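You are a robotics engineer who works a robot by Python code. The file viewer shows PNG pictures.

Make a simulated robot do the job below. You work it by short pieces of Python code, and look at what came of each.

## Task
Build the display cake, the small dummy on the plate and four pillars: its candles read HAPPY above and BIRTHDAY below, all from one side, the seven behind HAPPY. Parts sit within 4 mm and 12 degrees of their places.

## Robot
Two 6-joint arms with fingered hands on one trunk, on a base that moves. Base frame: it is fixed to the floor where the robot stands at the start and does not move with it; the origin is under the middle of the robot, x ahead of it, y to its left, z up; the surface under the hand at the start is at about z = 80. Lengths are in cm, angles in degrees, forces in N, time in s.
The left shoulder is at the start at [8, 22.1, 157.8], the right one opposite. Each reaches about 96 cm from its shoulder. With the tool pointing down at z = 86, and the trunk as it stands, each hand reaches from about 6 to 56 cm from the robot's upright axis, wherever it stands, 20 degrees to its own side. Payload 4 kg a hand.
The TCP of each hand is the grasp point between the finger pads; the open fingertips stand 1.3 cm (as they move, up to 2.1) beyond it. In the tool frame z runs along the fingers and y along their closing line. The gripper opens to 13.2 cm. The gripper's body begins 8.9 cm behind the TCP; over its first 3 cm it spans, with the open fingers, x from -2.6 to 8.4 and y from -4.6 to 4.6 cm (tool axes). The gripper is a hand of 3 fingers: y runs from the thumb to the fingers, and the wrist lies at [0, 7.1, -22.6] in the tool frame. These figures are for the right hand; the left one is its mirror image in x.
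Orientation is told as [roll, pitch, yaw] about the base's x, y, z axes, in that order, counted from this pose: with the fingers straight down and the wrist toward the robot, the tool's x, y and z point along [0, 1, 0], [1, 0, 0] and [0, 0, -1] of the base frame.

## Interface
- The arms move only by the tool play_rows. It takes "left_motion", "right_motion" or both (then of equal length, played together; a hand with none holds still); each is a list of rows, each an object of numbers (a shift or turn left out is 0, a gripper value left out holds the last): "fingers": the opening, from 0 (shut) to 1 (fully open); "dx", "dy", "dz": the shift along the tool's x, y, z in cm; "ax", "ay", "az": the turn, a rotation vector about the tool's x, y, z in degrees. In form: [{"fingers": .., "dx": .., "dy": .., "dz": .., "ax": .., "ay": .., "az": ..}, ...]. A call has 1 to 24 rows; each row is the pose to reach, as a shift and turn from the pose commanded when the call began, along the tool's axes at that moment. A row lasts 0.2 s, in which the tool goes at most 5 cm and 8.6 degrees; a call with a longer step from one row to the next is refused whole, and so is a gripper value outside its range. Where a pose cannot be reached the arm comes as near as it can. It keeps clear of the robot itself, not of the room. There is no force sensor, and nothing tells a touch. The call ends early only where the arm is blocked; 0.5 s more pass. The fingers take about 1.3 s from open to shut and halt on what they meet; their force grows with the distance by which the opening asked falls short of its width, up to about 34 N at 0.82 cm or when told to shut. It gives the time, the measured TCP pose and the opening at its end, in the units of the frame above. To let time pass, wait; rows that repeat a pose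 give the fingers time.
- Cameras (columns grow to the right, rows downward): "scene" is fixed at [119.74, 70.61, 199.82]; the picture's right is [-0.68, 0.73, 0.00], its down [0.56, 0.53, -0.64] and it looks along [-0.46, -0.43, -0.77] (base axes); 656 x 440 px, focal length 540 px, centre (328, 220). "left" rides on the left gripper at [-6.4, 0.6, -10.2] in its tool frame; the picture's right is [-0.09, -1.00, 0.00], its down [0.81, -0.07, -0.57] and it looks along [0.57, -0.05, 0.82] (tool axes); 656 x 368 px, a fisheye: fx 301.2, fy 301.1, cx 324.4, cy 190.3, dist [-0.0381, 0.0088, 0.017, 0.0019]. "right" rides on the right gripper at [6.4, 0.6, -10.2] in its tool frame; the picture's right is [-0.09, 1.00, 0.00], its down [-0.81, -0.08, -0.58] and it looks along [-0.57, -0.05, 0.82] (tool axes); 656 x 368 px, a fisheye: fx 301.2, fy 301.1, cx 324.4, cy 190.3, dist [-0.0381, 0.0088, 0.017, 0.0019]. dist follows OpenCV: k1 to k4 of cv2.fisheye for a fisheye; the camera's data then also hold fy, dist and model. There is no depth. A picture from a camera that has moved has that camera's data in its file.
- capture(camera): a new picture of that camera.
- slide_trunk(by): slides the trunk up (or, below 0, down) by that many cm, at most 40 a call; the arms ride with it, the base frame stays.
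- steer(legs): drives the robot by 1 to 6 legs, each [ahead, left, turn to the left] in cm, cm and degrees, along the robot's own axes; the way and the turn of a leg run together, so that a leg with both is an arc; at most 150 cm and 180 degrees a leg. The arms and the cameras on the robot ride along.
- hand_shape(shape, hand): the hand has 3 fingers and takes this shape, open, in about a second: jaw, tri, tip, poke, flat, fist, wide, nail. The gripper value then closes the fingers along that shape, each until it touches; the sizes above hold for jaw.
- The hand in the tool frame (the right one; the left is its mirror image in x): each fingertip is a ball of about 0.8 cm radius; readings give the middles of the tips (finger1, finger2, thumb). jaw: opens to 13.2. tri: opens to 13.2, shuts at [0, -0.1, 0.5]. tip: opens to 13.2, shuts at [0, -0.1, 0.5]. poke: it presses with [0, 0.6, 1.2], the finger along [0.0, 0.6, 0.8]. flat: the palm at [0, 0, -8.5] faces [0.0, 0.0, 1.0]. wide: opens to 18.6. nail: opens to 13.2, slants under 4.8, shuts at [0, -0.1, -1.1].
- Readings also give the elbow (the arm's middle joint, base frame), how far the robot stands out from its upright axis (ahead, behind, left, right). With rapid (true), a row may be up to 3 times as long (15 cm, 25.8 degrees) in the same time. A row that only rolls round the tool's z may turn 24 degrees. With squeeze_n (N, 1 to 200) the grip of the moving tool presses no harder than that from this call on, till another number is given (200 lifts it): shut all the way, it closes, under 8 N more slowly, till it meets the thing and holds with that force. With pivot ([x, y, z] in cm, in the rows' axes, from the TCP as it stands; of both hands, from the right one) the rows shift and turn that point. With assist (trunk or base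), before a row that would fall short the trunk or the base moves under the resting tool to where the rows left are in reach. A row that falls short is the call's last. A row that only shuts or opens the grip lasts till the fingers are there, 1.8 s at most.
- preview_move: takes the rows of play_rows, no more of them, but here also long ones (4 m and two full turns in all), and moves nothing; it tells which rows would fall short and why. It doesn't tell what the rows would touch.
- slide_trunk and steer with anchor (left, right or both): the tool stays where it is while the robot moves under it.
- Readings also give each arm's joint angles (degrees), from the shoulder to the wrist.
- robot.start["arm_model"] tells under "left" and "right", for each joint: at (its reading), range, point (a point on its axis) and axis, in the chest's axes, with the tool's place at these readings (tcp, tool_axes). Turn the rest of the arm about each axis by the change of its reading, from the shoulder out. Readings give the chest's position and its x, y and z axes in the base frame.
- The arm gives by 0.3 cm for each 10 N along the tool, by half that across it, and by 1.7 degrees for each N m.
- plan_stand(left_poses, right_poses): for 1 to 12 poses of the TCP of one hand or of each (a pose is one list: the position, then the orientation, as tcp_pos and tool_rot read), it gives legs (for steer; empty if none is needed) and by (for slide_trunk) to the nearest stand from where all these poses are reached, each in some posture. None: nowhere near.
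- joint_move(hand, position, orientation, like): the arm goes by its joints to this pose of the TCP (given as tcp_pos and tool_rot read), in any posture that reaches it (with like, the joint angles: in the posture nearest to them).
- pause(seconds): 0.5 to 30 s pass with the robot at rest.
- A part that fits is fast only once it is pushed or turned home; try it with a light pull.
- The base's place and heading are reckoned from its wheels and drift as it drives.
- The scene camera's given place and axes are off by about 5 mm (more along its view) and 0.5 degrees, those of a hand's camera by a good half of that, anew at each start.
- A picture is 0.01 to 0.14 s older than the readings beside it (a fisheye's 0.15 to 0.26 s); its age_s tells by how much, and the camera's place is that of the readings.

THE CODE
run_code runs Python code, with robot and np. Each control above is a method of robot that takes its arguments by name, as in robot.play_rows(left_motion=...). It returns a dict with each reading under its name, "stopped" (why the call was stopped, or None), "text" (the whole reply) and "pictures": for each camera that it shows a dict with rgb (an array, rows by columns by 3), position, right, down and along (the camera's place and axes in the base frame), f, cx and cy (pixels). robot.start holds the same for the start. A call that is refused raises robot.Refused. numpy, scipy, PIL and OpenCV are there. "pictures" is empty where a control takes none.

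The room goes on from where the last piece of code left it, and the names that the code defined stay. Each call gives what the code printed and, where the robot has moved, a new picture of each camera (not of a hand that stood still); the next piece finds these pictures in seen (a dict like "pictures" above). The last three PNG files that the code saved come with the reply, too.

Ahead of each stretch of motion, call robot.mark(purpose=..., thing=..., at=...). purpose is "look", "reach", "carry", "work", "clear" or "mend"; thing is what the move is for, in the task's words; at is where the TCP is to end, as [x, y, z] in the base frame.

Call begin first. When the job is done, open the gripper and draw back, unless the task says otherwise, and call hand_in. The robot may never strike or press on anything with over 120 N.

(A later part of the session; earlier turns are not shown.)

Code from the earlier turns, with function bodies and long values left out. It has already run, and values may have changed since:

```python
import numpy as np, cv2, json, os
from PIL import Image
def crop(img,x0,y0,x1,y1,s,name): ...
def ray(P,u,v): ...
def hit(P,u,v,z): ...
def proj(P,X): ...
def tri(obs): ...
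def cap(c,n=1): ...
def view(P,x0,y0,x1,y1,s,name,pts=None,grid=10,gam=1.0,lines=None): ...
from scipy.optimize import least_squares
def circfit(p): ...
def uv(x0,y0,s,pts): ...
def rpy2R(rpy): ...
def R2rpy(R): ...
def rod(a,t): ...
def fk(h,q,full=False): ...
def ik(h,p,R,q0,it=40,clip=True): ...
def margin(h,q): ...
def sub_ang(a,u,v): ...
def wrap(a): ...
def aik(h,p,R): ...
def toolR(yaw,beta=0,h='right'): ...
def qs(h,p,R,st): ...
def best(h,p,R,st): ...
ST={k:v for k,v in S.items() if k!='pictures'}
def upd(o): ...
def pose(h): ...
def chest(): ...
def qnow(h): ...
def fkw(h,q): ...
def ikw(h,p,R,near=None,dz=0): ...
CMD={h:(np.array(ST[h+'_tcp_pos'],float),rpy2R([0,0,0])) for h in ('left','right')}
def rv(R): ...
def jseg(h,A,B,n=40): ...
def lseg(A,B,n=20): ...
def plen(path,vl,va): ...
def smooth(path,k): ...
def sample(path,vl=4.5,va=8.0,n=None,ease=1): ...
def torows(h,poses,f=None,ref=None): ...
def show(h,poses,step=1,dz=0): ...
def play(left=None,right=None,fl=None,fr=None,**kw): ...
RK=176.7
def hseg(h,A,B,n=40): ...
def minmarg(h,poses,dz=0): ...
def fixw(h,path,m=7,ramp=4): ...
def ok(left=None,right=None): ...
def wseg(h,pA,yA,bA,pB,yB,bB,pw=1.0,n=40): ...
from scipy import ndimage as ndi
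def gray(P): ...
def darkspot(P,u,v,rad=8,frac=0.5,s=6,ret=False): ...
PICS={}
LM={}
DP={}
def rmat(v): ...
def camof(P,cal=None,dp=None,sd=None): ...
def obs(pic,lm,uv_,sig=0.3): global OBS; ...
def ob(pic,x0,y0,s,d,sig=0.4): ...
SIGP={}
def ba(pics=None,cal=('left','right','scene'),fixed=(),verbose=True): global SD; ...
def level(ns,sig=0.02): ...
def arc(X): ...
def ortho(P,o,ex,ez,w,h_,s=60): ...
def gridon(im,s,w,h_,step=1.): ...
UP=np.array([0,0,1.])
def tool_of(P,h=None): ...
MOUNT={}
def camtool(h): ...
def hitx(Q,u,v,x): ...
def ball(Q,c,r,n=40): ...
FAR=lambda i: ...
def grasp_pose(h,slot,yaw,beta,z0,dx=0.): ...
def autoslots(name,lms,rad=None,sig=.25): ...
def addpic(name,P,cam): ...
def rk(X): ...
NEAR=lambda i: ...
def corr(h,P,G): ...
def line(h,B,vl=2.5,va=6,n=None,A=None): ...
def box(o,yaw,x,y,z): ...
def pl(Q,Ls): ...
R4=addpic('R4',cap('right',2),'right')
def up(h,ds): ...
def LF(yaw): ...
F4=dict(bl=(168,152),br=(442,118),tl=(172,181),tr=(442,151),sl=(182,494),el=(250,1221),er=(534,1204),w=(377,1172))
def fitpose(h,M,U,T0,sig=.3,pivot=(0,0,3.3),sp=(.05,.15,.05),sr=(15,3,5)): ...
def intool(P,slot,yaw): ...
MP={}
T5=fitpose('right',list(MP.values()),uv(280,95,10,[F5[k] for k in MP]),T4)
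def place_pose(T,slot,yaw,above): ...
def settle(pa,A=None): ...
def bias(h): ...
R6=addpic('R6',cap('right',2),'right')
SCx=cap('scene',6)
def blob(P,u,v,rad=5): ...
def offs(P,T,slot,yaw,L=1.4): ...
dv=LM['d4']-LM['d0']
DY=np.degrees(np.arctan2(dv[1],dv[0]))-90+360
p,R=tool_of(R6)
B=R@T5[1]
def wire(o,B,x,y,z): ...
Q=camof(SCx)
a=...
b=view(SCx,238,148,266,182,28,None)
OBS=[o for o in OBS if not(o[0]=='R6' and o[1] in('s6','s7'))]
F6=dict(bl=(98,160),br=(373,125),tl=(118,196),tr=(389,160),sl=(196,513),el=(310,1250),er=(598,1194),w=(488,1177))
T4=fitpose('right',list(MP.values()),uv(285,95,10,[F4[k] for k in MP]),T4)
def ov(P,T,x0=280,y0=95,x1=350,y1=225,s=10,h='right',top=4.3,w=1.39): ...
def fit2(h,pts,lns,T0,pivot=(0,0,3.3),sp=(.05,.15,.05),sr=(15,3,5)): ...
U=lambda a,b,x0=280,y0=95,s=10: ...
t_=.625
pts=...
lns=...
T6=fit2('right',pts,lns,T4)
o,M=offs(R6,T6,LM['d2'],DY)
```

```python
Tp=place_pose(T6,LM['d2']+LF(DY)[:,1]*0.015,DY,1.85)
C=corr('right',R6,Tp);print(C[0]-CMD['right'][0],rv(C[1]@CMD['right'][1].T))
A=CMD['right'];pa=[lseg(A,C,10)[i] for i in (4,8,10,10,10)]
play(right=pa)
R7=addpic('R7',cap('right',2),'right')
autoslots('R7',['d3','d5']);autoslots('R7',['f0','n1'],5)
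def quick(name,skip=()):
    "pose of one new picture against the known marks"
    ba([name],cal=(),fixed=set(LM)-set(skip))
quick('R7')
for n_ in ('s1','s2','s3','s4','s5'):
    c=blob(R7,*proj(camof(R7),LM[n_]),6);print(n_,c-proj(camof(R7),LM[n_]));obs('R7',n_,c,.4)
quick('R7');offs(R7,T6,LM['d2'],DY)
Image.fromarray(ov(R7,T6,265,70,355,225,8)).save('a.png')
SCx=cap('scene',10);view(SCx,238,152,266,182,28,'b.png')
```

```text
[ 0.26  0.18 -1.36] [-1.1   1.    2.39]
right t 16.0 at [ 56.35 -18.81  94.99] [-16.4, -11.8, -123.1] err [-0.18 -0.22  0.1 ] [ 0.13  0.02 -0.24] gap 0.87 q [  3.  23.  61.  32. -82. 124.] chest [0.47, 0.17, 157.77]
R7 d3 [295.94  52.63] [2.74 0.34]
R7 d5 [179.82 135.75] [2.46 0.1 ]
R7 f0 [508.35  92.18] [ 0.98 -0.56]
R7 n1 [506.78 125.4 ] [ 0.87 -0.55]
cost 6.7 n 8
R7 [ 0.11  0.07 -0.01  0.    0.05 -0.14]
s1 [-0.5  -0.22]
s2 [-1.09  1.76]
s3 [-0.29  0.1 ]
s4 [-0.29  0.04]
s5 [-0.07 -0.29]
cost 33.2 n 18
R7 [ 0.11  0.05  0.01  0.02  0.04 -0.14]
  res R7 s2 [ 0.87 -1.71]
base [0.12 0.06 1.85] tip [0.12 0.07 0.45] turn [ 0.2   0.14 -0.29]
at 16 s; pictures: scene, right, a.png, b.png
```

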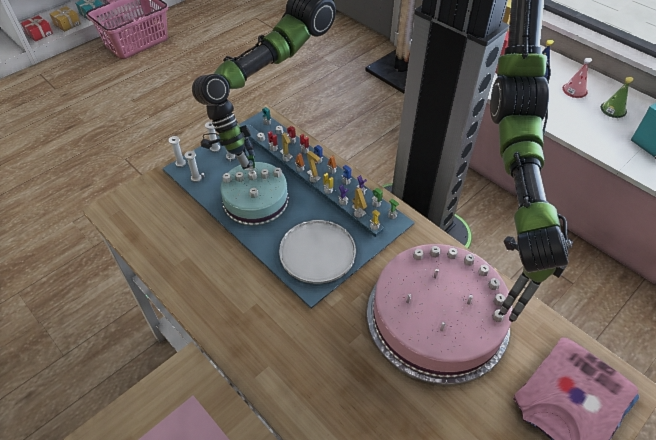

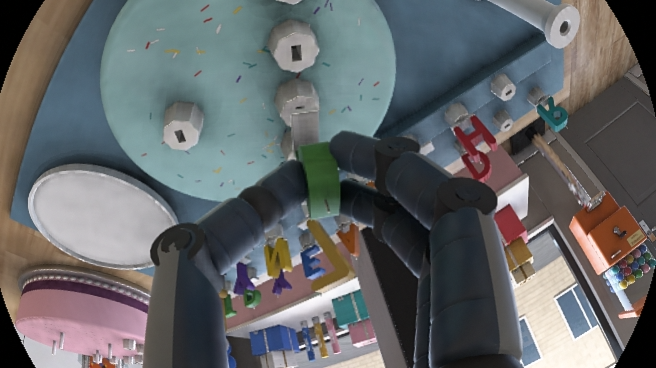

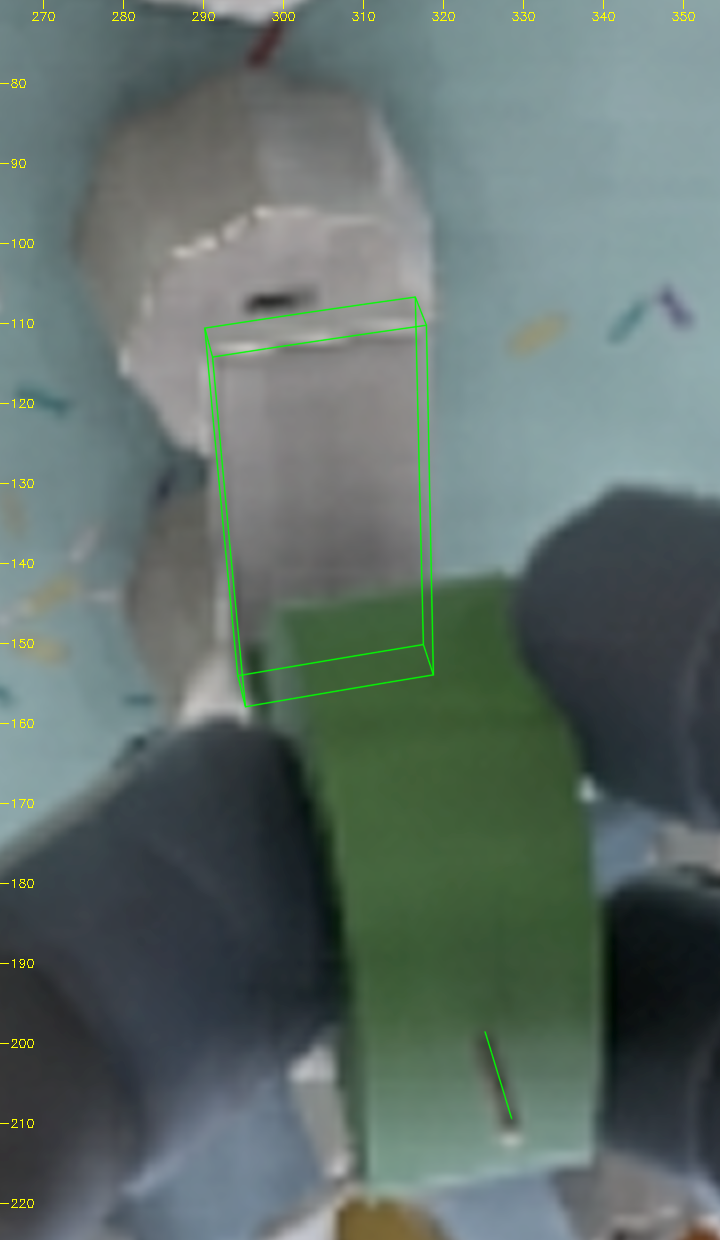

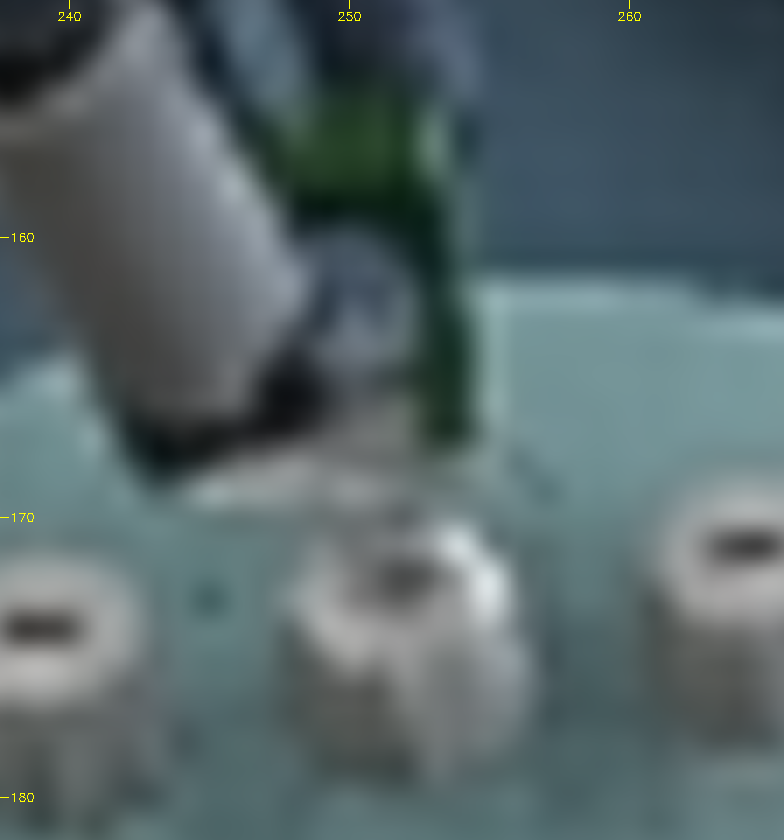

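```python
p,R=CMD['right'];B=LF(DY);c=p+B@np.array([-0.12,-0.05,0])
play(right=[(c-UP*d,R) for d in (0.1,0.25,0.5,0.75,0.95,1.0,1.0)])
R8=addpic('R8',cap('right',2),'right')
def locate(name,slots,specks=(),far=()):
    P=PICS[name];Q=camof(P);sh=[]
    for n_ in list(slots)+list(far):
        u,v=proj(Q,LM[n_]);d=np.linalg.norm(LM[n_]-Q['position']);r=int(max(5,min(14,190/d)))
        if not(3<u<652 and 5<v<362): continue
        obs(name,n_,darkspot(P,u,v,r),.25)
    ba([name],cal=(),fixed=set(LM),verbose=False)
    for n_ in specks:
        q=proj(camof(P),LM[n_]);c=blob(P,*q,6)
        if c is not None and np.abs(c-q).max()<1.2: obs(name,n_,c,.4)
    ba([name],cal=(),fixed=set(LM))
locate('R8',['d3','d5'],['s1','s3','s4','s5'],['f0','n1']);offs(R8,T6,LM['d2'],DY)
Image.fromarray(np.hstack([ov(R7,T6,265,70,355,225,8),ov(R8,T6,265,70,355,225,8)])).save('a.png');print(ST['right_fingertips'])
```

```text
right t 17.7 at [ 56.19 -18.71  94.03] [-16.5, -11.9, -122.7] err [-0.21 -0.16  0.14] [0.1  0.15 0.13] gap 0.86 q [  2.  24.  59.  32. -81. 123.] chest [0.48, 0.18, 157.77]
cost 37.1 n 16
R8 [ 0.11 -0.03  0.04  0.07  0.01 -0.37]
base [-0.07  0.04  0.89] tip [-0.07  0.04 -0.51] turn [ 0.15  0.22 -0.15]
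[[1.17, 1.14, 0.51], [-1.17, 0.93, 0.51], [-0.04, -1.17, 0.3]]
at 18 s; pictures: scene, right, a.png
```

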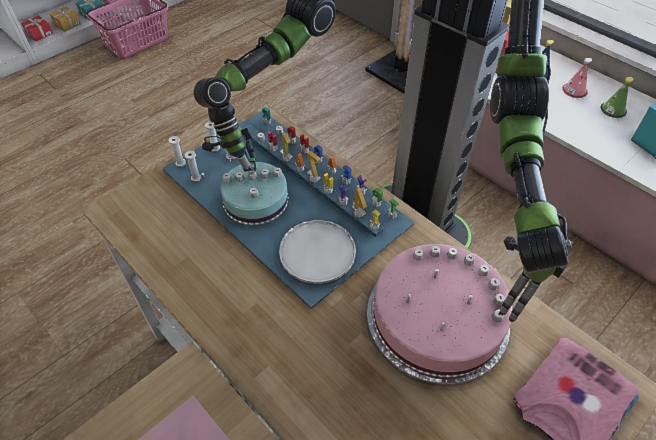

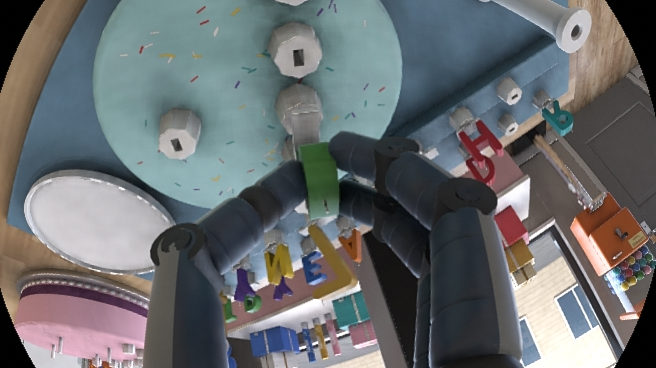

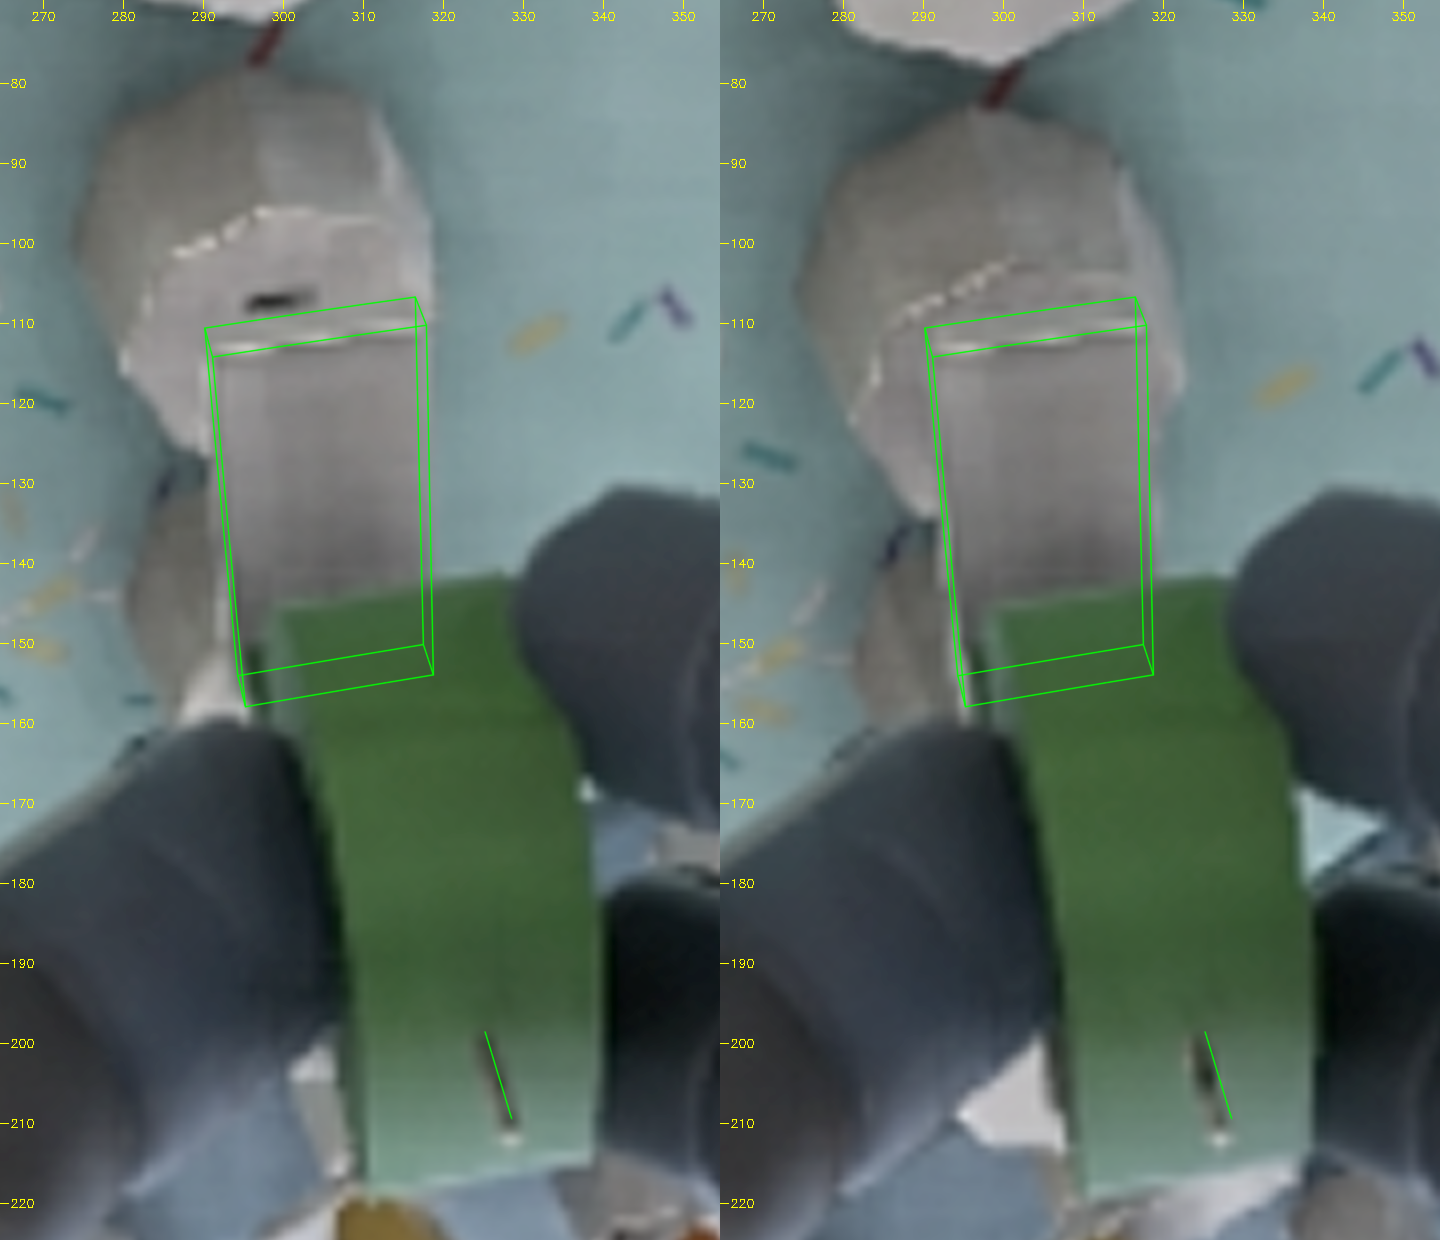

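```python
play(right=up('right',[-.3,-.6,-.85,-1.0,-1.0,-1.0]))
R9=addpic('R9',cap('right',2),'right')
locate('R9',['d3','d5'],['s1','s3','s4','s5'],['f0','n1']);offs(R9,T6,LM['d2'],DY)
Image.fromarray(np.hstack([ov(R8,T6,265,70,355,225,8),ov(R9,T6,265,70,355,225,8)])).save('a.png');print(ST['right_fingertips'])
```

```text
right t 18.9 at [ 56.17 -18.76  93.1 ] [-16.5, -11.8, -122.7] err [-0.23 -0.21  0.21] [0.19 0.1  0.13] gap 0.86 q [  2.  24.  56.  32. -79. 122.] chest [0.29, 0.24, 157.8]
cost 3.4 n 16
R9 [ 0.08 -0.02  0.01 -0.02  0.03 -0.01]
base [-0.11 -0.   -0.11] tip [-0.11 -0.   -1.51] turn [0.14 0.15 0.16]
[[1.17, 1.14, 0.51], [-1.19, 1.06, 0.58], [-0.04, -1.17, 0.3]]
at 19 s; pictures: scene, right, a.png
```

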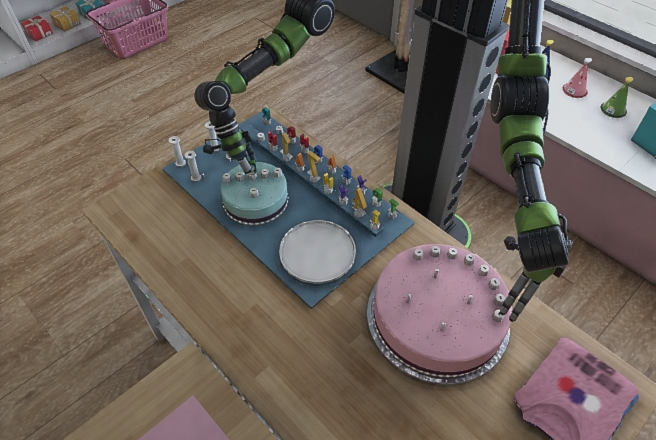

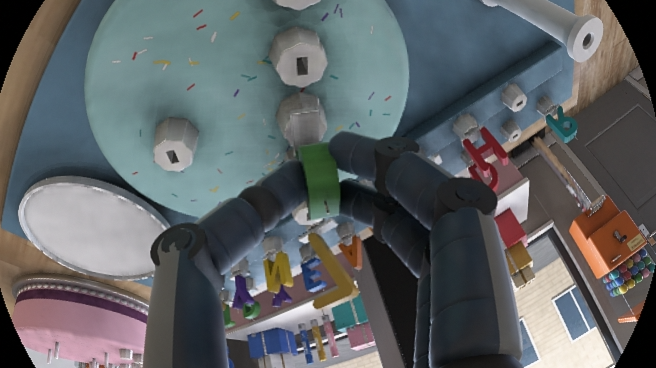

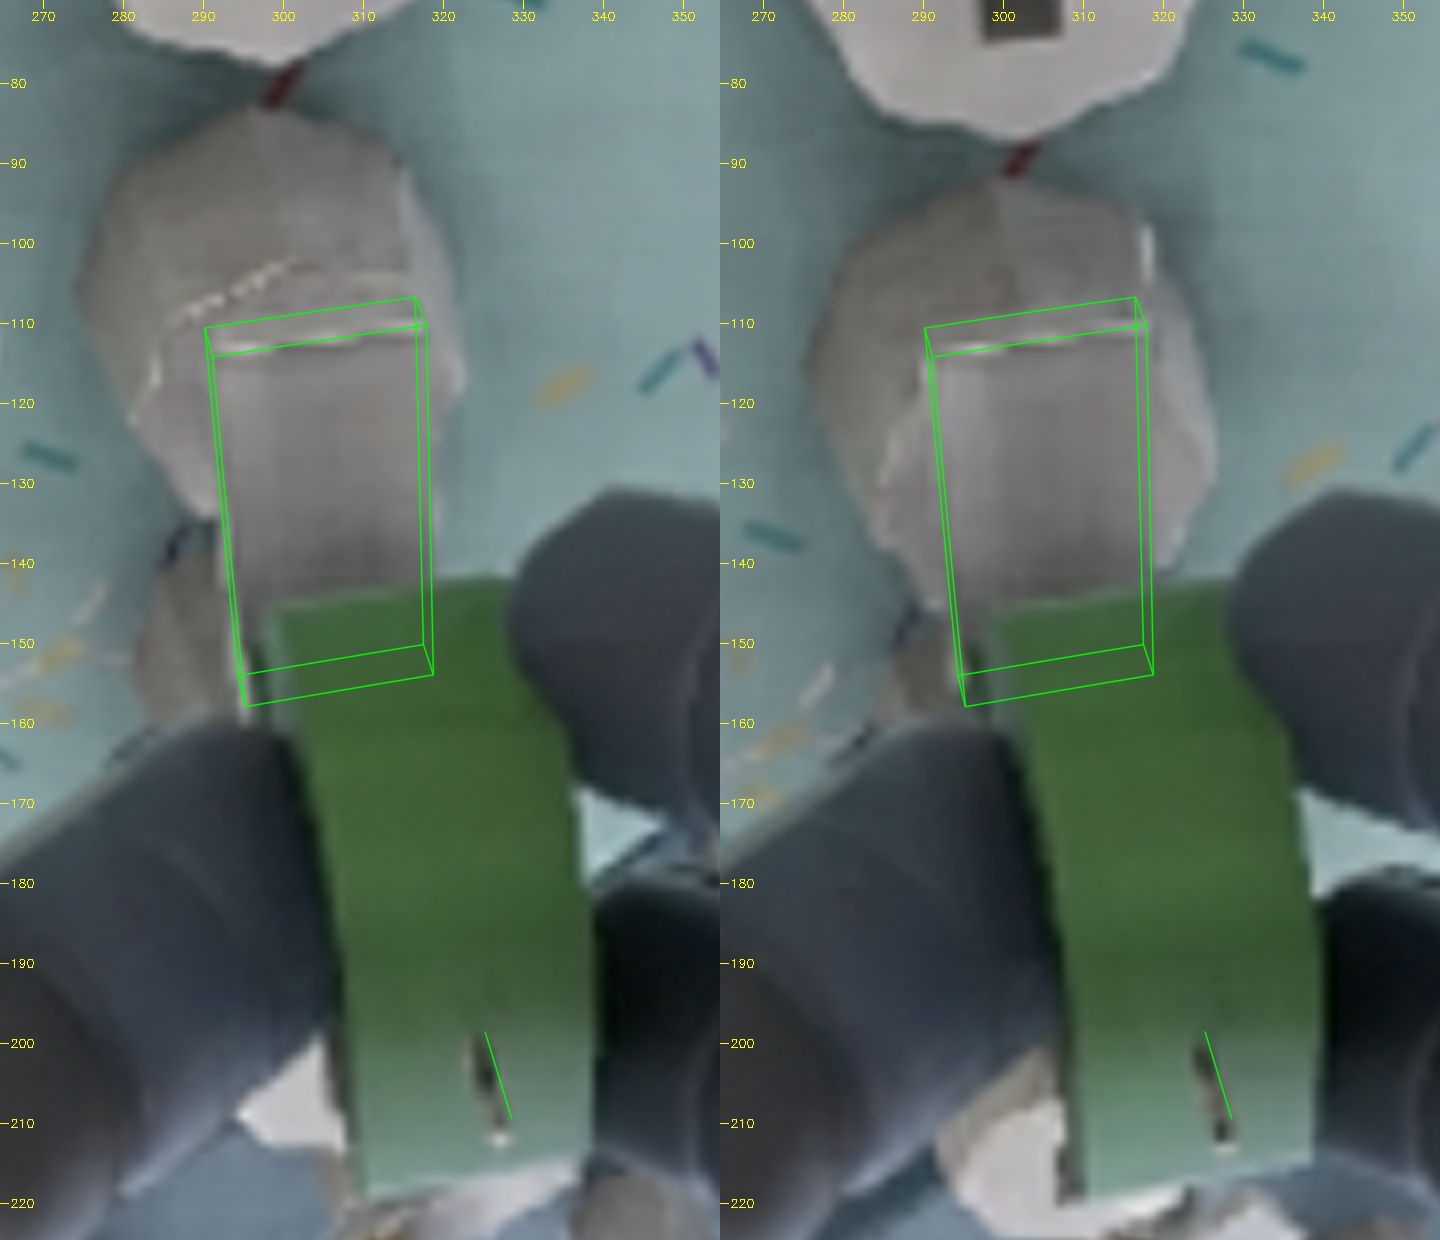

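```python
for nm,sl in (('far1',FAR(1)),('near3',NEAR(3))):
  for b in (0,10,15,20):
    G=grasp_pose('right',sl,RK,b,2.0)
    print(nm,b,ikw('right',*G).round(0),ikw('right',G[0]+UP*6,G[1]).round(0))
robot.mark(purpose='clear',thing='candle P',at=[float(x) for x in CMD['right'][0]+UP*5])
play(right=up('right',[-.08,-.08,-.08,-.08]),fr=[0.07,0.13,0.19,0.22])
print(ST['right_fingertips'])
Rx=cap('right',2);view(Rx,240,50,410,240,5,'a.png',gam=.8)
```

```text
far1 0 [ 11. -16.  93.   8. -38. 168.] [ 11. -18. 105.   7. -47. 170.]
far1 10 [ 19. -15.  91.  27. -42. 153.] [ 19. -17. 103.  23. -51. 159.]
far1 15 [ 23. -13.  90.  35. -46. 148.] [ 23. -16. 102.  30. -54. 155.]
far1 20 [ 27. -12.  87.  41. -49. 143.] [ 27. -15. 100.  36. -57. 151.]
near3 0 [  -6.  -26.   97.  -11.  -32. -164.] [  -6.  -29.  110.   -9.  -41. -167.]
near3 10 [  7. -26.  97.  19. -32. 167.] [  7. -29. 109.  15. -41. 172.]
near3 15 [ 13. -25.  95.  32. -35. 155.] [ 13. -29. 108.  26. -44. 162.]
near3 20 [ 19. -24.  94.  41. -40. 146.] [ 19. -28. 106.  35. -47. 155.]
right t 20.7 at [ 56.23 -18.72  92.93] [-16.5, -11.9, -122.7] err [-0.17 -0.17  0.12] [0.1  0.15 0.13] gap 2.82 q [  2.  24.  56.  32. -79. 122.] chest [0.41, 0.2, 157.76]
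[[1.12, 2.26, 0.47], [-1.24, 2.19, 0.46], [0.02, -2.3, 0.42]]
at 21 s; pictures: scene, right, a.png
```

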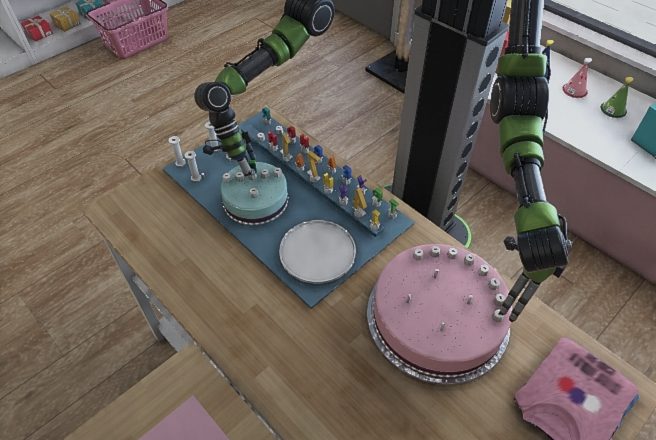

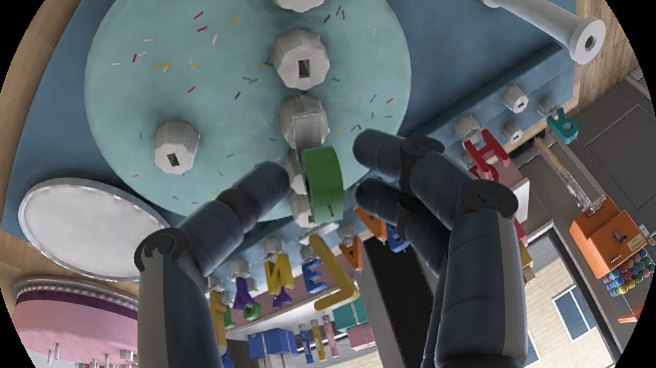

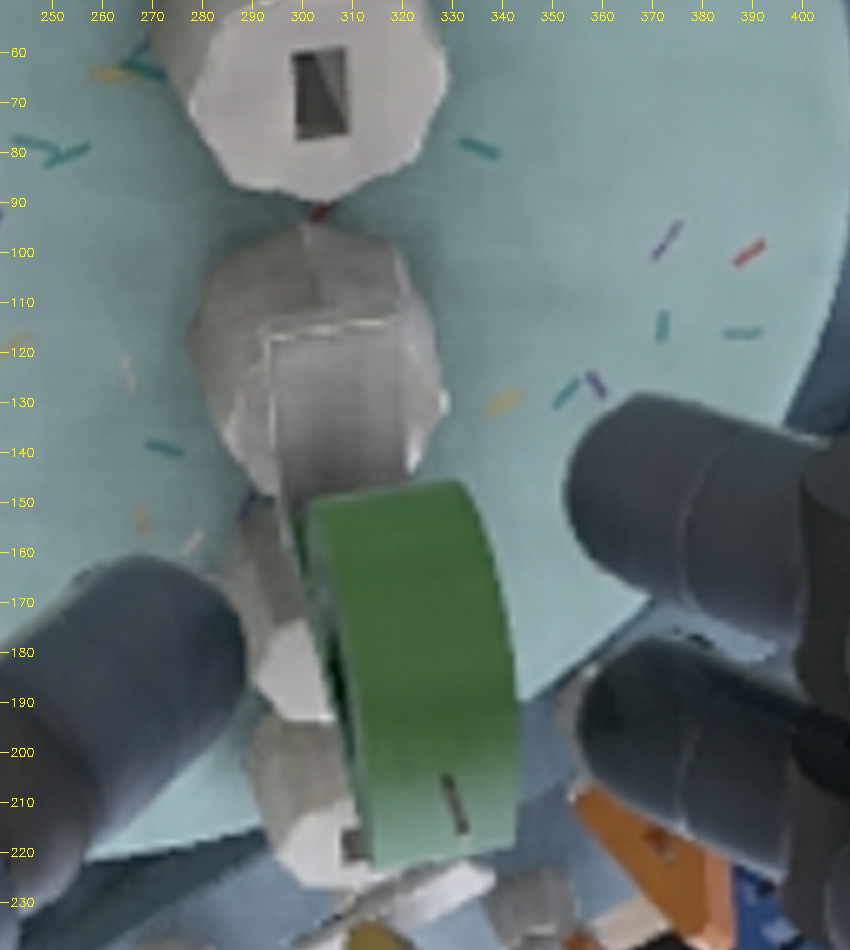

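```python
def arch(A,B,za,zb,ztop,n=40,seg=None):
    "up by za, across at about ztop, down by zb, corners rounded"
    A1=(A[0]+UP*za,A[1]);B1=(B[0]+UP*zb,B[1]);mid=(seg or lseg)(A1,B1,n)
    out=[]
    for (p,R),t in zip(mid,np.linspace(0,1,n+1)):
        e=min(1,np.sin(np.pi*t)*1.6);e=e*(2-e);p=p.copy();p[2]+=max(0,ztop-p[2])*e;out.append((p,R))
    pre=lseg(A,A1,max(2,int(za*1.5)))[:-1] if za>0 else [];post=lseg(B1,B,max(2,int(zb*1.5)))[1:] if zb>0 else []
    return smooth(pre+out+post,4)
BI=np.array([-0.2,-0.13,0.1])
GH=grasp_pose('right',FAR(1),RK,12,2.0)
Hh=(GH[0]+UP*5.2-BI,GH[1])
pa=sample(arch(CMD['right'],Hh,3.2,0,96.5),3.5,7.5);show('right',pa,2)
if ok(right=pa):
    robot.mark(purpose='reach',thing='candle H',at=[float(x) for x in GH[0]])
    play(right=settle(pa))
    R10=addpic('R10',cap('right',2),'right');autoslots('R10',['f0','n1']);quick('R10')
    Q=camof(R10);view(R10,270,20,370,170,8,'a.png',gam=.8,lines=pl(Q,wire(FAR(1),LF(RK),(-1.39,1.39),(-.62,.62),(0,4.3))))
cc,cr,_=circfit([LM['c%d'%i] for i in range(8)]);CY=[np.degrees(np.arctan2(*(LM['c%d'%i][:2]-cc)[::-1]))%360 for i in range(8)];print(cc,cr,np.round(CY,1))
JOBS={'B':([NEAR(4)],LM['c0'],CY[0]),'I':([FAR(8)],LM['c1'],CY[1]),'R':([NEAR(0)],LM['c2'],CY[2]),'T':([NEAR(9)],LM['c3'],CY[3]),'H':([NEAR(3)],LM['c4'],CY[4]),'D':([NEAR(2)],LM['c5'],CY[5]),
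 'A':([NEAR(5),FAR(3)],LM['c6'],CY[6]),'Y':([NEAR(7),FAR(6)],LM['c7'],CY[7]),'a':([FAR(3),NEAR(5)],LM['d1'],DY),'p':([NEAR(8)],LM['d3'],DY),'y':([FAR(6),NEAR(7)],LM['d4'],DY),'7':([FAR(4)],LM['d5'],DY)}
def opts(j,st,h='right',betas=(0,10,18),mm=4):
    src,dst,th=JOBS[j];out=[];z0=7.3 if j=='7' else 2.6
    for si,s in enumerate(src):
      for fl in (0,180):
        for b in betas:
            Qs=[];good=True
            for pt,y,hv in ((s,RK,5),(dst,th,3.3)):
                G=grasp_pose(h,pt,y+fl,b,z0)
                for d in (0,hv):
                    o=qs(h,G[0]+UP*d,G[1],st)
                    if not o or margin(h,o[0]).min()<mm or o[0][2]<22: good=False;break
                    Qs.append(o[0])
                if not good or abs(Qs[-1][5]-Qs[-2][5])>60: good=False;break
            if good: out.append((round(abs(Qs[1][5]-Qs[3][5])),si,fl,b))
    return sorted(out)
for bx in (0,6):
 for cz in (157.6,150,143):
  for by in (0,10,20,28,36,44):
    print(bx,cz,by,' '.join('%s:%s'%(j,(lambda o:'%d%s'%(o[0][0],'r' if o[0][2] else '') if o else '-')(opts(j,(bx,by,0,cz)))) for j in JOBS))
```

```text
0 [ 56.39 -18.56  94.41] [ -16.  -12. -123.] (array([  2.,  25.,  58.,  32., -80., 123.]), np.float64(34.8))
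2 [ 53.3  -20.24  96.47] [ -14.  -10. -135.] (array([  5.,  15.,  76.,  31., -81., 134.]), np.float64(34.1))
4 [ 49.72 -22.18  96.5 ] [ -13.   -8. -148.] (array([  9.,   5.,  89.,  30., -76., 142.]), np.float64(30.0))
6 [ 46.15 -24.12  96.5 ] [ -12.   -5. -162.] (array([ 13.,  -4.,  98.,  28., -70., 150.]), np.float64(22.5))
8 [ 42.58 -26.06  95.86] [ -12.   -2. -175.] (array([ 18., -12., 105.,  26., -62., 156.]), np.float64(16.0))
10 [ 40.45 -27.21  91.92] [-12.   0. 177.] (array([ 21., -16., 101.,  26., -51., 157.]), np.float64(15.3))
right 11 rows (np.float64(15.1), 9) every row is in reach
right t 23.5 at [ 40.16 -27.26  92.01] [-12.0, -0.1, 176.7] err [-0.29 -0.05  0.09] [ 0.01  0.1  -0.  ] gap 2.84 q [ 21. -17. 102.  27. -51. 156.] chest [0.37, 0.07, 157.56]
R10 f0 [309.42 -13.  ] [ 1.31 -0.27]
R10 n1 [433.25 -18.  ] [-4.26  0.23]
cost 59.7 n 4
R10 [ 0.03 -0.08  0.58 -0.01  0.05  0.05]
  res R10 n1 [ 1.02 -0.23]
[52.63 45.09] 12.870150895764052 [108.9 128.3 147.8 167.2 186.6 206.  225.4 244.8]
0 157.6 0 B:- I:- R:- T:- H:- D:- A:- Y:- a:250 p:98r y:225 7:273
0 157.6 10 B:- I:- R:- T:- H:241 D:266 A:12 Y:281 a:42 p:223 y:227 7:284
0 157.6 20 B:- I:- R:177 T:27 H:242 D:264 A:- Y:297 a:34 p:227 y:239 7:44
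0 157.6 28 B:- I:- R:183 T:32 H:243 D:265 A:31 Y:11 a:33 p:240 y:- 7:44
0 157.6 36 B:163 I:95 R:- T:51 H:244 D:269 A:28 Y:3 a:40 p:- y:- 7:47
0 157.6 44 B:138r I:223 R:- T:256 H:247 D:- A:25 Y:3 a:38r p:- y:- 7:-
0 150 0 B:- I:- R:- T:- H:265 D:283 A:1 Y:275 a:264 p:239 y:242 7:284
0 150 10 B:- I:- R:- T:28 H:257 D:278 A:- Y:292 a:40 p:238 y:242 7:293
0 150 20 B:- I:- R:197 T:25 H:256 D:276 A:- Y:306 a:33 p:242 y:254 7:42
0 150 28 B:- I:82 R:141r T:31 H:257 D:277 A:- Y:11 a:32 p:254 y:- 7:41
0 150 36 B:182 I:- R:204 T:47 H:258 D:280 A:26 Y:3 a:36 p:- y:- 7:43
0 150 44 B:185 I:240 R:- T:271 H:261 D:- A:23 Y:3 a:40 p:- y:- 7:46
0 143 0 B:- I:- R:- T:- H:- D:293 A:0 Y:288 a:276 p:252 y:254 7:294
0 143 10 B:- I:- R:205 T:26 H:269 D:288 A:- Y:301 a:288 p:251 y:255 7:-
0 143 20 B:- I:85 R:212 T:24 H:268 D:286 A:- Y:313 a:32 p:254 y:264 7:-
0 143 28 B:192 I:78 R:213 T:29 H:269 D:286 A:- Y:11 a:34 p:264 y:- 7:40
0 143 36 B:- I:- R:210 T:42 H:270 D:289 A:25 Y:3 a:35 p:72 y:68 7:41
0 143 44 B:- I:254 R:- T:283 H:272 D:- A:22 Y:2 a:39 p:- y:- 7:44
6 157.6 0 B:- I:- R:- T:- H:- D:250 A:3 Y:264 a:238 p:214 y:216 7:267
6 157.6 10 B:- I:- R:- T:22 H:225 D:248 A:16 Y:274 a:34 p:214 y:217 7:281
6 157.6 20 B:- I:- R:171 T:19 H:227 D:248 A:- Y:291 a:22 p:215 y:229 7:34
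6 157.6 28 B:- I:94 R:136r T:24 H:228 D:250 A:- Y:5 a:23 p:231 y:- 7:32
6 157.6 36 B:144r I:94 R:- T:49 H:230 D:255 A:35 Y:0 a:28 p:88 y:- 7:36
6 157.6 44 B:151r I:212 R:- T:236 H:234 D:- A:28 Y:3 a:33 p:- y:- 7:40
6 150 0 B:- I:- R:- T:- H:252 D:265 A:3 Y:273 a:253 p:231 y:233 7:279
6 150 10 B:- I:- R:- T:20 H:241 D:262 A:13 Y:286 a:33 p:229 y:232 7:291
6 150 20 B:- I:86 R:190 T:18 H:242 D:261 A:- Y:301 a:22 p:230 y:244 7:33
6 150 28 B:168 I:76 R:150r T:23 H:243 D:263 A:- Y:4 a:22 p:245 y:60 7:32
6 150 36 B:- I:- R:192 T:45 H:245 D:267 A:33 Y:1 a:27 p:61 y:57 7:34
6 150 44 B:- I:229 R:- T:252 H:248 D:- A:27 Y:3 a:32 p:- y:- 7:38
6 143 0 B:- I:- R:- T:- H:266 D:276 A:2 Y:- a:265 p:246 y:247 7:290
6 143 10 B:- I:- R:199 T:19 H:254 D:273 A:11 Y:- a:31 p:243 y:246 7:300
6 143 20 B:- I:75 R:205 T:18 H:255 D:272 A:- Y:309 a:38 p:244 y:256 7:36
6 143 28 B:- I:90 R:207 T:22 H:256 D:274 A:- Y:4 a:29 p:257 y:49 7:37
6 143 36 B:- I:- R:204 T:41 H:258 D:278 A:- Y:0 a:- p:52 y:49 7:35
6 143 44 B:- I:244 R:- T:265 H:261 D:- A:26 Y:3 a:- p:58 y:- 7:37
at 24 s; pictures: scene, right, a.png
```

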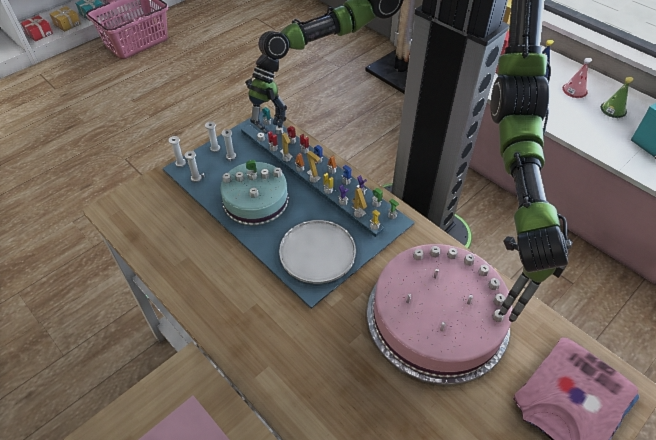

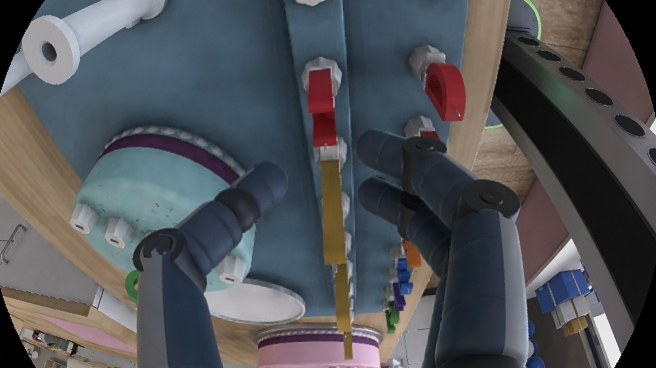

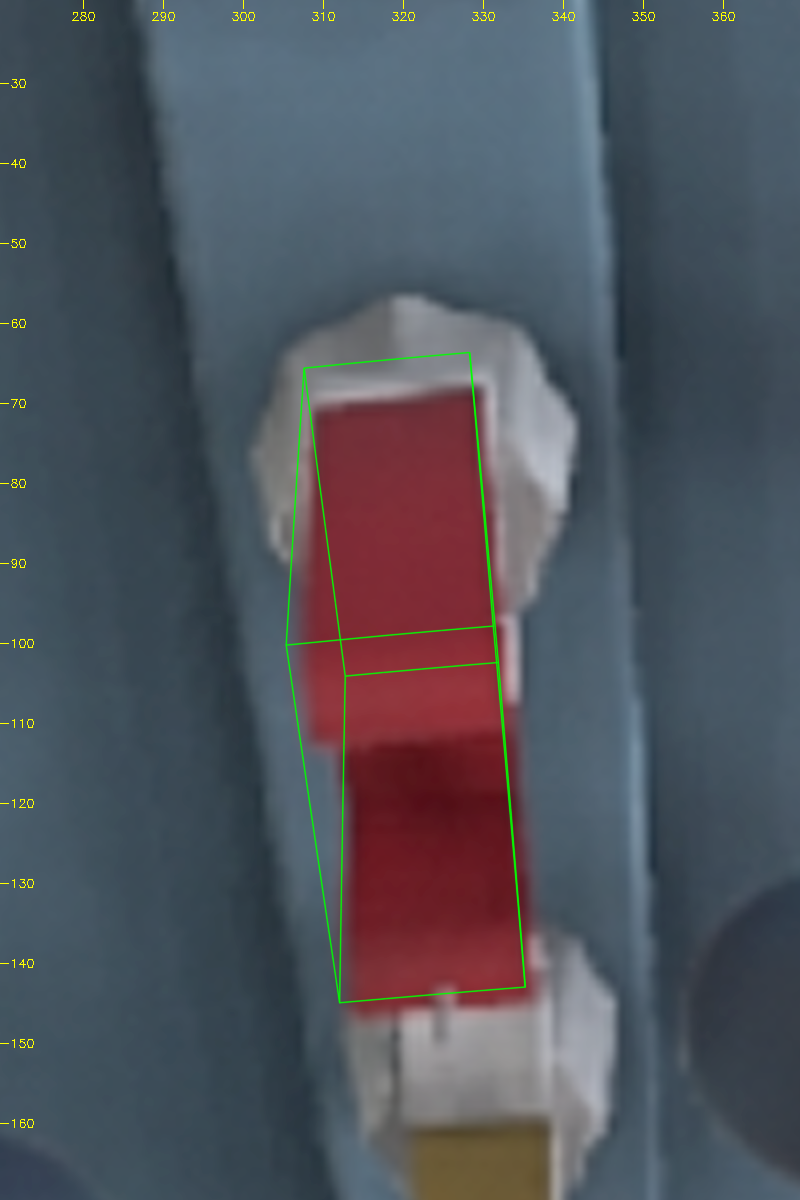

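```python
OBS=[o for o in OBS if not(o[0]=='R10') and not(o[0]=='R7' and o[1]=='s2')]
DP['R10']=np.zeros(6)
TB=np.array([.14,.04,-.11])
def blend(P):
    "use the mean of the camera's and the hand's reported pose"
    if P.get('blended') or 'tcp' not in P: return
    camof(P);h=P['cam'];p,R=P['tcp'];c=p+(TB if h=='right' else 0)+R@MOUNT[h][0];Rc=R@MOUNT[h][1]
    P['position']=(P['position']+c)/2;P['Rc']=rmat(np.radians(rv(Rc@P['Rc'].T)/2))@P['Rc'];P['blended']=True
    SIGP[P['name']]=np.array([.08,.08,.08,.1,.1,.1])
for P in PICS.values(): blend(P)
for k_ in ('R1','R2','R3'): SIGP[k_]=SIGP[k_]*2
SIGP['R2']*=1.5
_addpic2=addpic
def addpic(name,P,cam): _addpic2(name,P,cam);blend(P);return P
autoslots('R10',['d4','d3','d5'],5)
view(R10,15,15,95,95,8,'a.png',pts=[proj(camof(R10),LM['p0'])])
ob('R10',0,0,1,dict(p0=darkspot(R10,48,50,10)),.6)
ba()
for n_ in ('d0','d2','d4','d5','f0','n1','p0'): print(n_,LM[n_],SD['L',n_])
Q=camof(R10);B_=LF(RK)
FH=dict(a=((311,405),.3),b=((486,384),.3),c=((308,745),4.17),d=((503,728),4.17),e=((343,1016),4.17),f=((537,1001),4.17),k=((407,295),-1.65),w=((441,1040),4.9))
for n_,(p,z) in FH.items(): print(n_,B_.T@(hit(Q,*U(*p,270,20,8),FAR(1)[2]+z)-FAR(1)))
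```

```text
R10 d4 [ 79.18 226.56] [ 1.51 -1.28]
R10 d3 [113.77 240.6 ] [ 1.25 -1.45]
R10 d5 [146.86 283.71] [-2.52  0.09]
cost 222.0 n 230
left [ 0.04 -0.05 -0.09  0.04  0.02 -0.  ] [0.21 0.21 0.2  0.29 0.29 0.29]
right [ 0.11 -0.26 -0.08  0.    0.04  0.04] [0.06 0.12 0.15 0.09 0.11 0.11]
scene [-0.13  0.15  0.17 -0.17  0.13  0.06] [0.36 0.33 0.43 0.13 0.13 0.14]
L0 [-0.   -0.01  0.   -0.    0.    0.  ]
R0 [ 0.02  0.03  0.05 -0.04 -0.01  0.01]
R1 [ 0.03  0.06 -0.06 -0.01 -0.09 -0.17]
R10 [ 0.1   0.04  0.12 -0.18 -0.02  0.15]
R2 [ 0.24  0.1   0.01 -0.02 -0.23  0.59]
R3 [ 0.01  0.06 -0.04  0.1   0.06  0.04]
R4 [-0.02 -0.04  0.05 -0.03 -0.03  0.05]
R5 [-0.08 -0.05 -0.19  0.04  0.01 -0.  ]
R6 [-0.07 -0.02 -0.05 -0.05  0.03  0.03]
R7 [ 0.02  0.04  0.01 -0.    0.05 -0.05]
R8 [ 0.01 -0.04  0.04  0.07 -0.01 -0.31]
R9 [-0.01  0.02 -0.01 -0.03  0.03  0.08]
  res R10 d5 [ 2.72 -0.69]
d0 [ 50.5  -14.13  89.49] [0.05 0.05 0.17]
d2 [ 56.15 -18.57  89.48] [0.05 0.04 0.17]
d4 [ 61.79 -22.98  89.47] [0.05 0.05 0.17]
d5 [ 60.33 -13.28  89.52] [0.05 0.05 0.17]
f0 [ 39.93 -33.52  84.1 ] [0.06 0.06 0.17]
n1 [ 32.45 -33.12  82.52] [0.06 0.06 0.17]
p0 [ 50.8  -35.69  90.73] [0.06 0.06 0.17]
a [1.38 0.62 0.3 ]
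b [ 1.42 -0.65  0.3 ]
c [0.84 0.61 4.17]
d [ 0.84 -0.56  4.17]
e [-1.26  0.64  4.17]
f [-1.27 -0.62  4.17]
k [ 1.43 -0.1  -1.65]
w [-0.94 -0.01  4.9 ]
at 24 s; pictures: a.png
```

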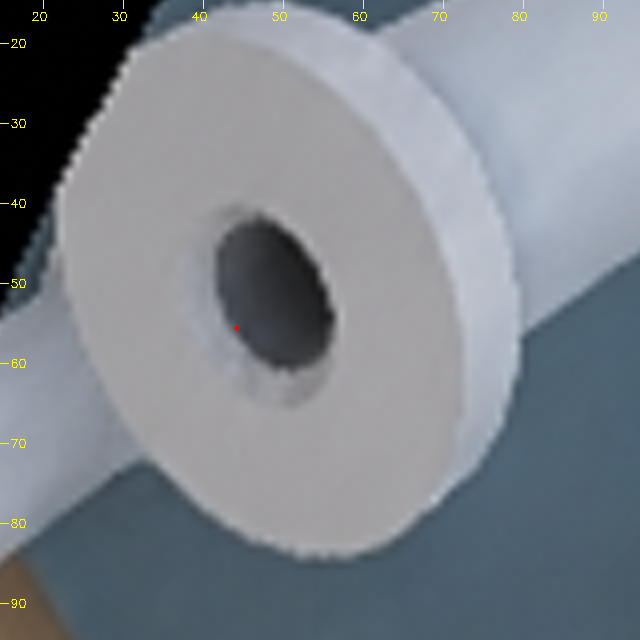

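```python
OBS=[o for o in OBS if not(o[0]=='R10' and o[1]=='d5')]
obs('R10','p0',(47.2,52.6),.6)
ba(verbose=False);Q=camof(R10)
E=np.array([B_.T@(hit(Q,*U(*p,270,20,8),FAR(1)[2]+z)-FAR(1)) for n_,(p,z) in FH.items()])[:6];print(E)
sl=FAR(1)+B_@np.array([np.mean(E[:,0]-[1.39,1.39,.77,.77,-1.31,-1.31]),E[:,1].mean(),0]);print(sl-FAR(1))
def descend(h,C,n=4):
    A=CMD[h];out=[]
    for t,s in zip((.15,.45,.78,.95,1,1),(.5,.9,1,1,1,1)):
        p=A[0]+(C[0]-A[0])*[s,s,t];out.append((p,lseg(A,C,20)[int(s*20)][1]))
    return out
GH=grasp_pose('right',sl,RK,12,2.03)
C=corr('right',R10,GH);print(C[0]-CMD['right'][0])
pa=descend('right',C)
play(right=pa+[C],fr=[.22,.21,.19,.17,.15,.13,0])
print(ST['right_fingertips'])
R11=addpic('R11',cap('right',2),'right')
view(R11,280,95,360,245,8,'b.png',gam=.8)
```

```text
[[ 1.34  0.61  0.3 ]
 [ 1.37 -0.65  0.3 ]
 [ 0.81  0.6   4.17]
 [ 0.81 -0.56  4.17]
 [-1.29  0.64  4.17]
 [-1.31 -0.62  4.17]]
[ 0.   -0.01  0.  ]
[-0.17 -0.24 -5.14]
right t 26.3 at [ 40.03 -27.55  86.99] [-12.0, -0.1, 176.7] err [-0.25 -0.1   0.22] [0.04 0.12 0.02] gap 0.9 q [ 22. -15.  92.  31. -44. 150.] chest [0.34, 0.07, 157.56]
[[1.21, 1.28, 0.51], [-1.19, 1.1, 0.5], [0.0, -1.43, 0.43]]
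at 26 s; pictures: scene, right, b.png
```

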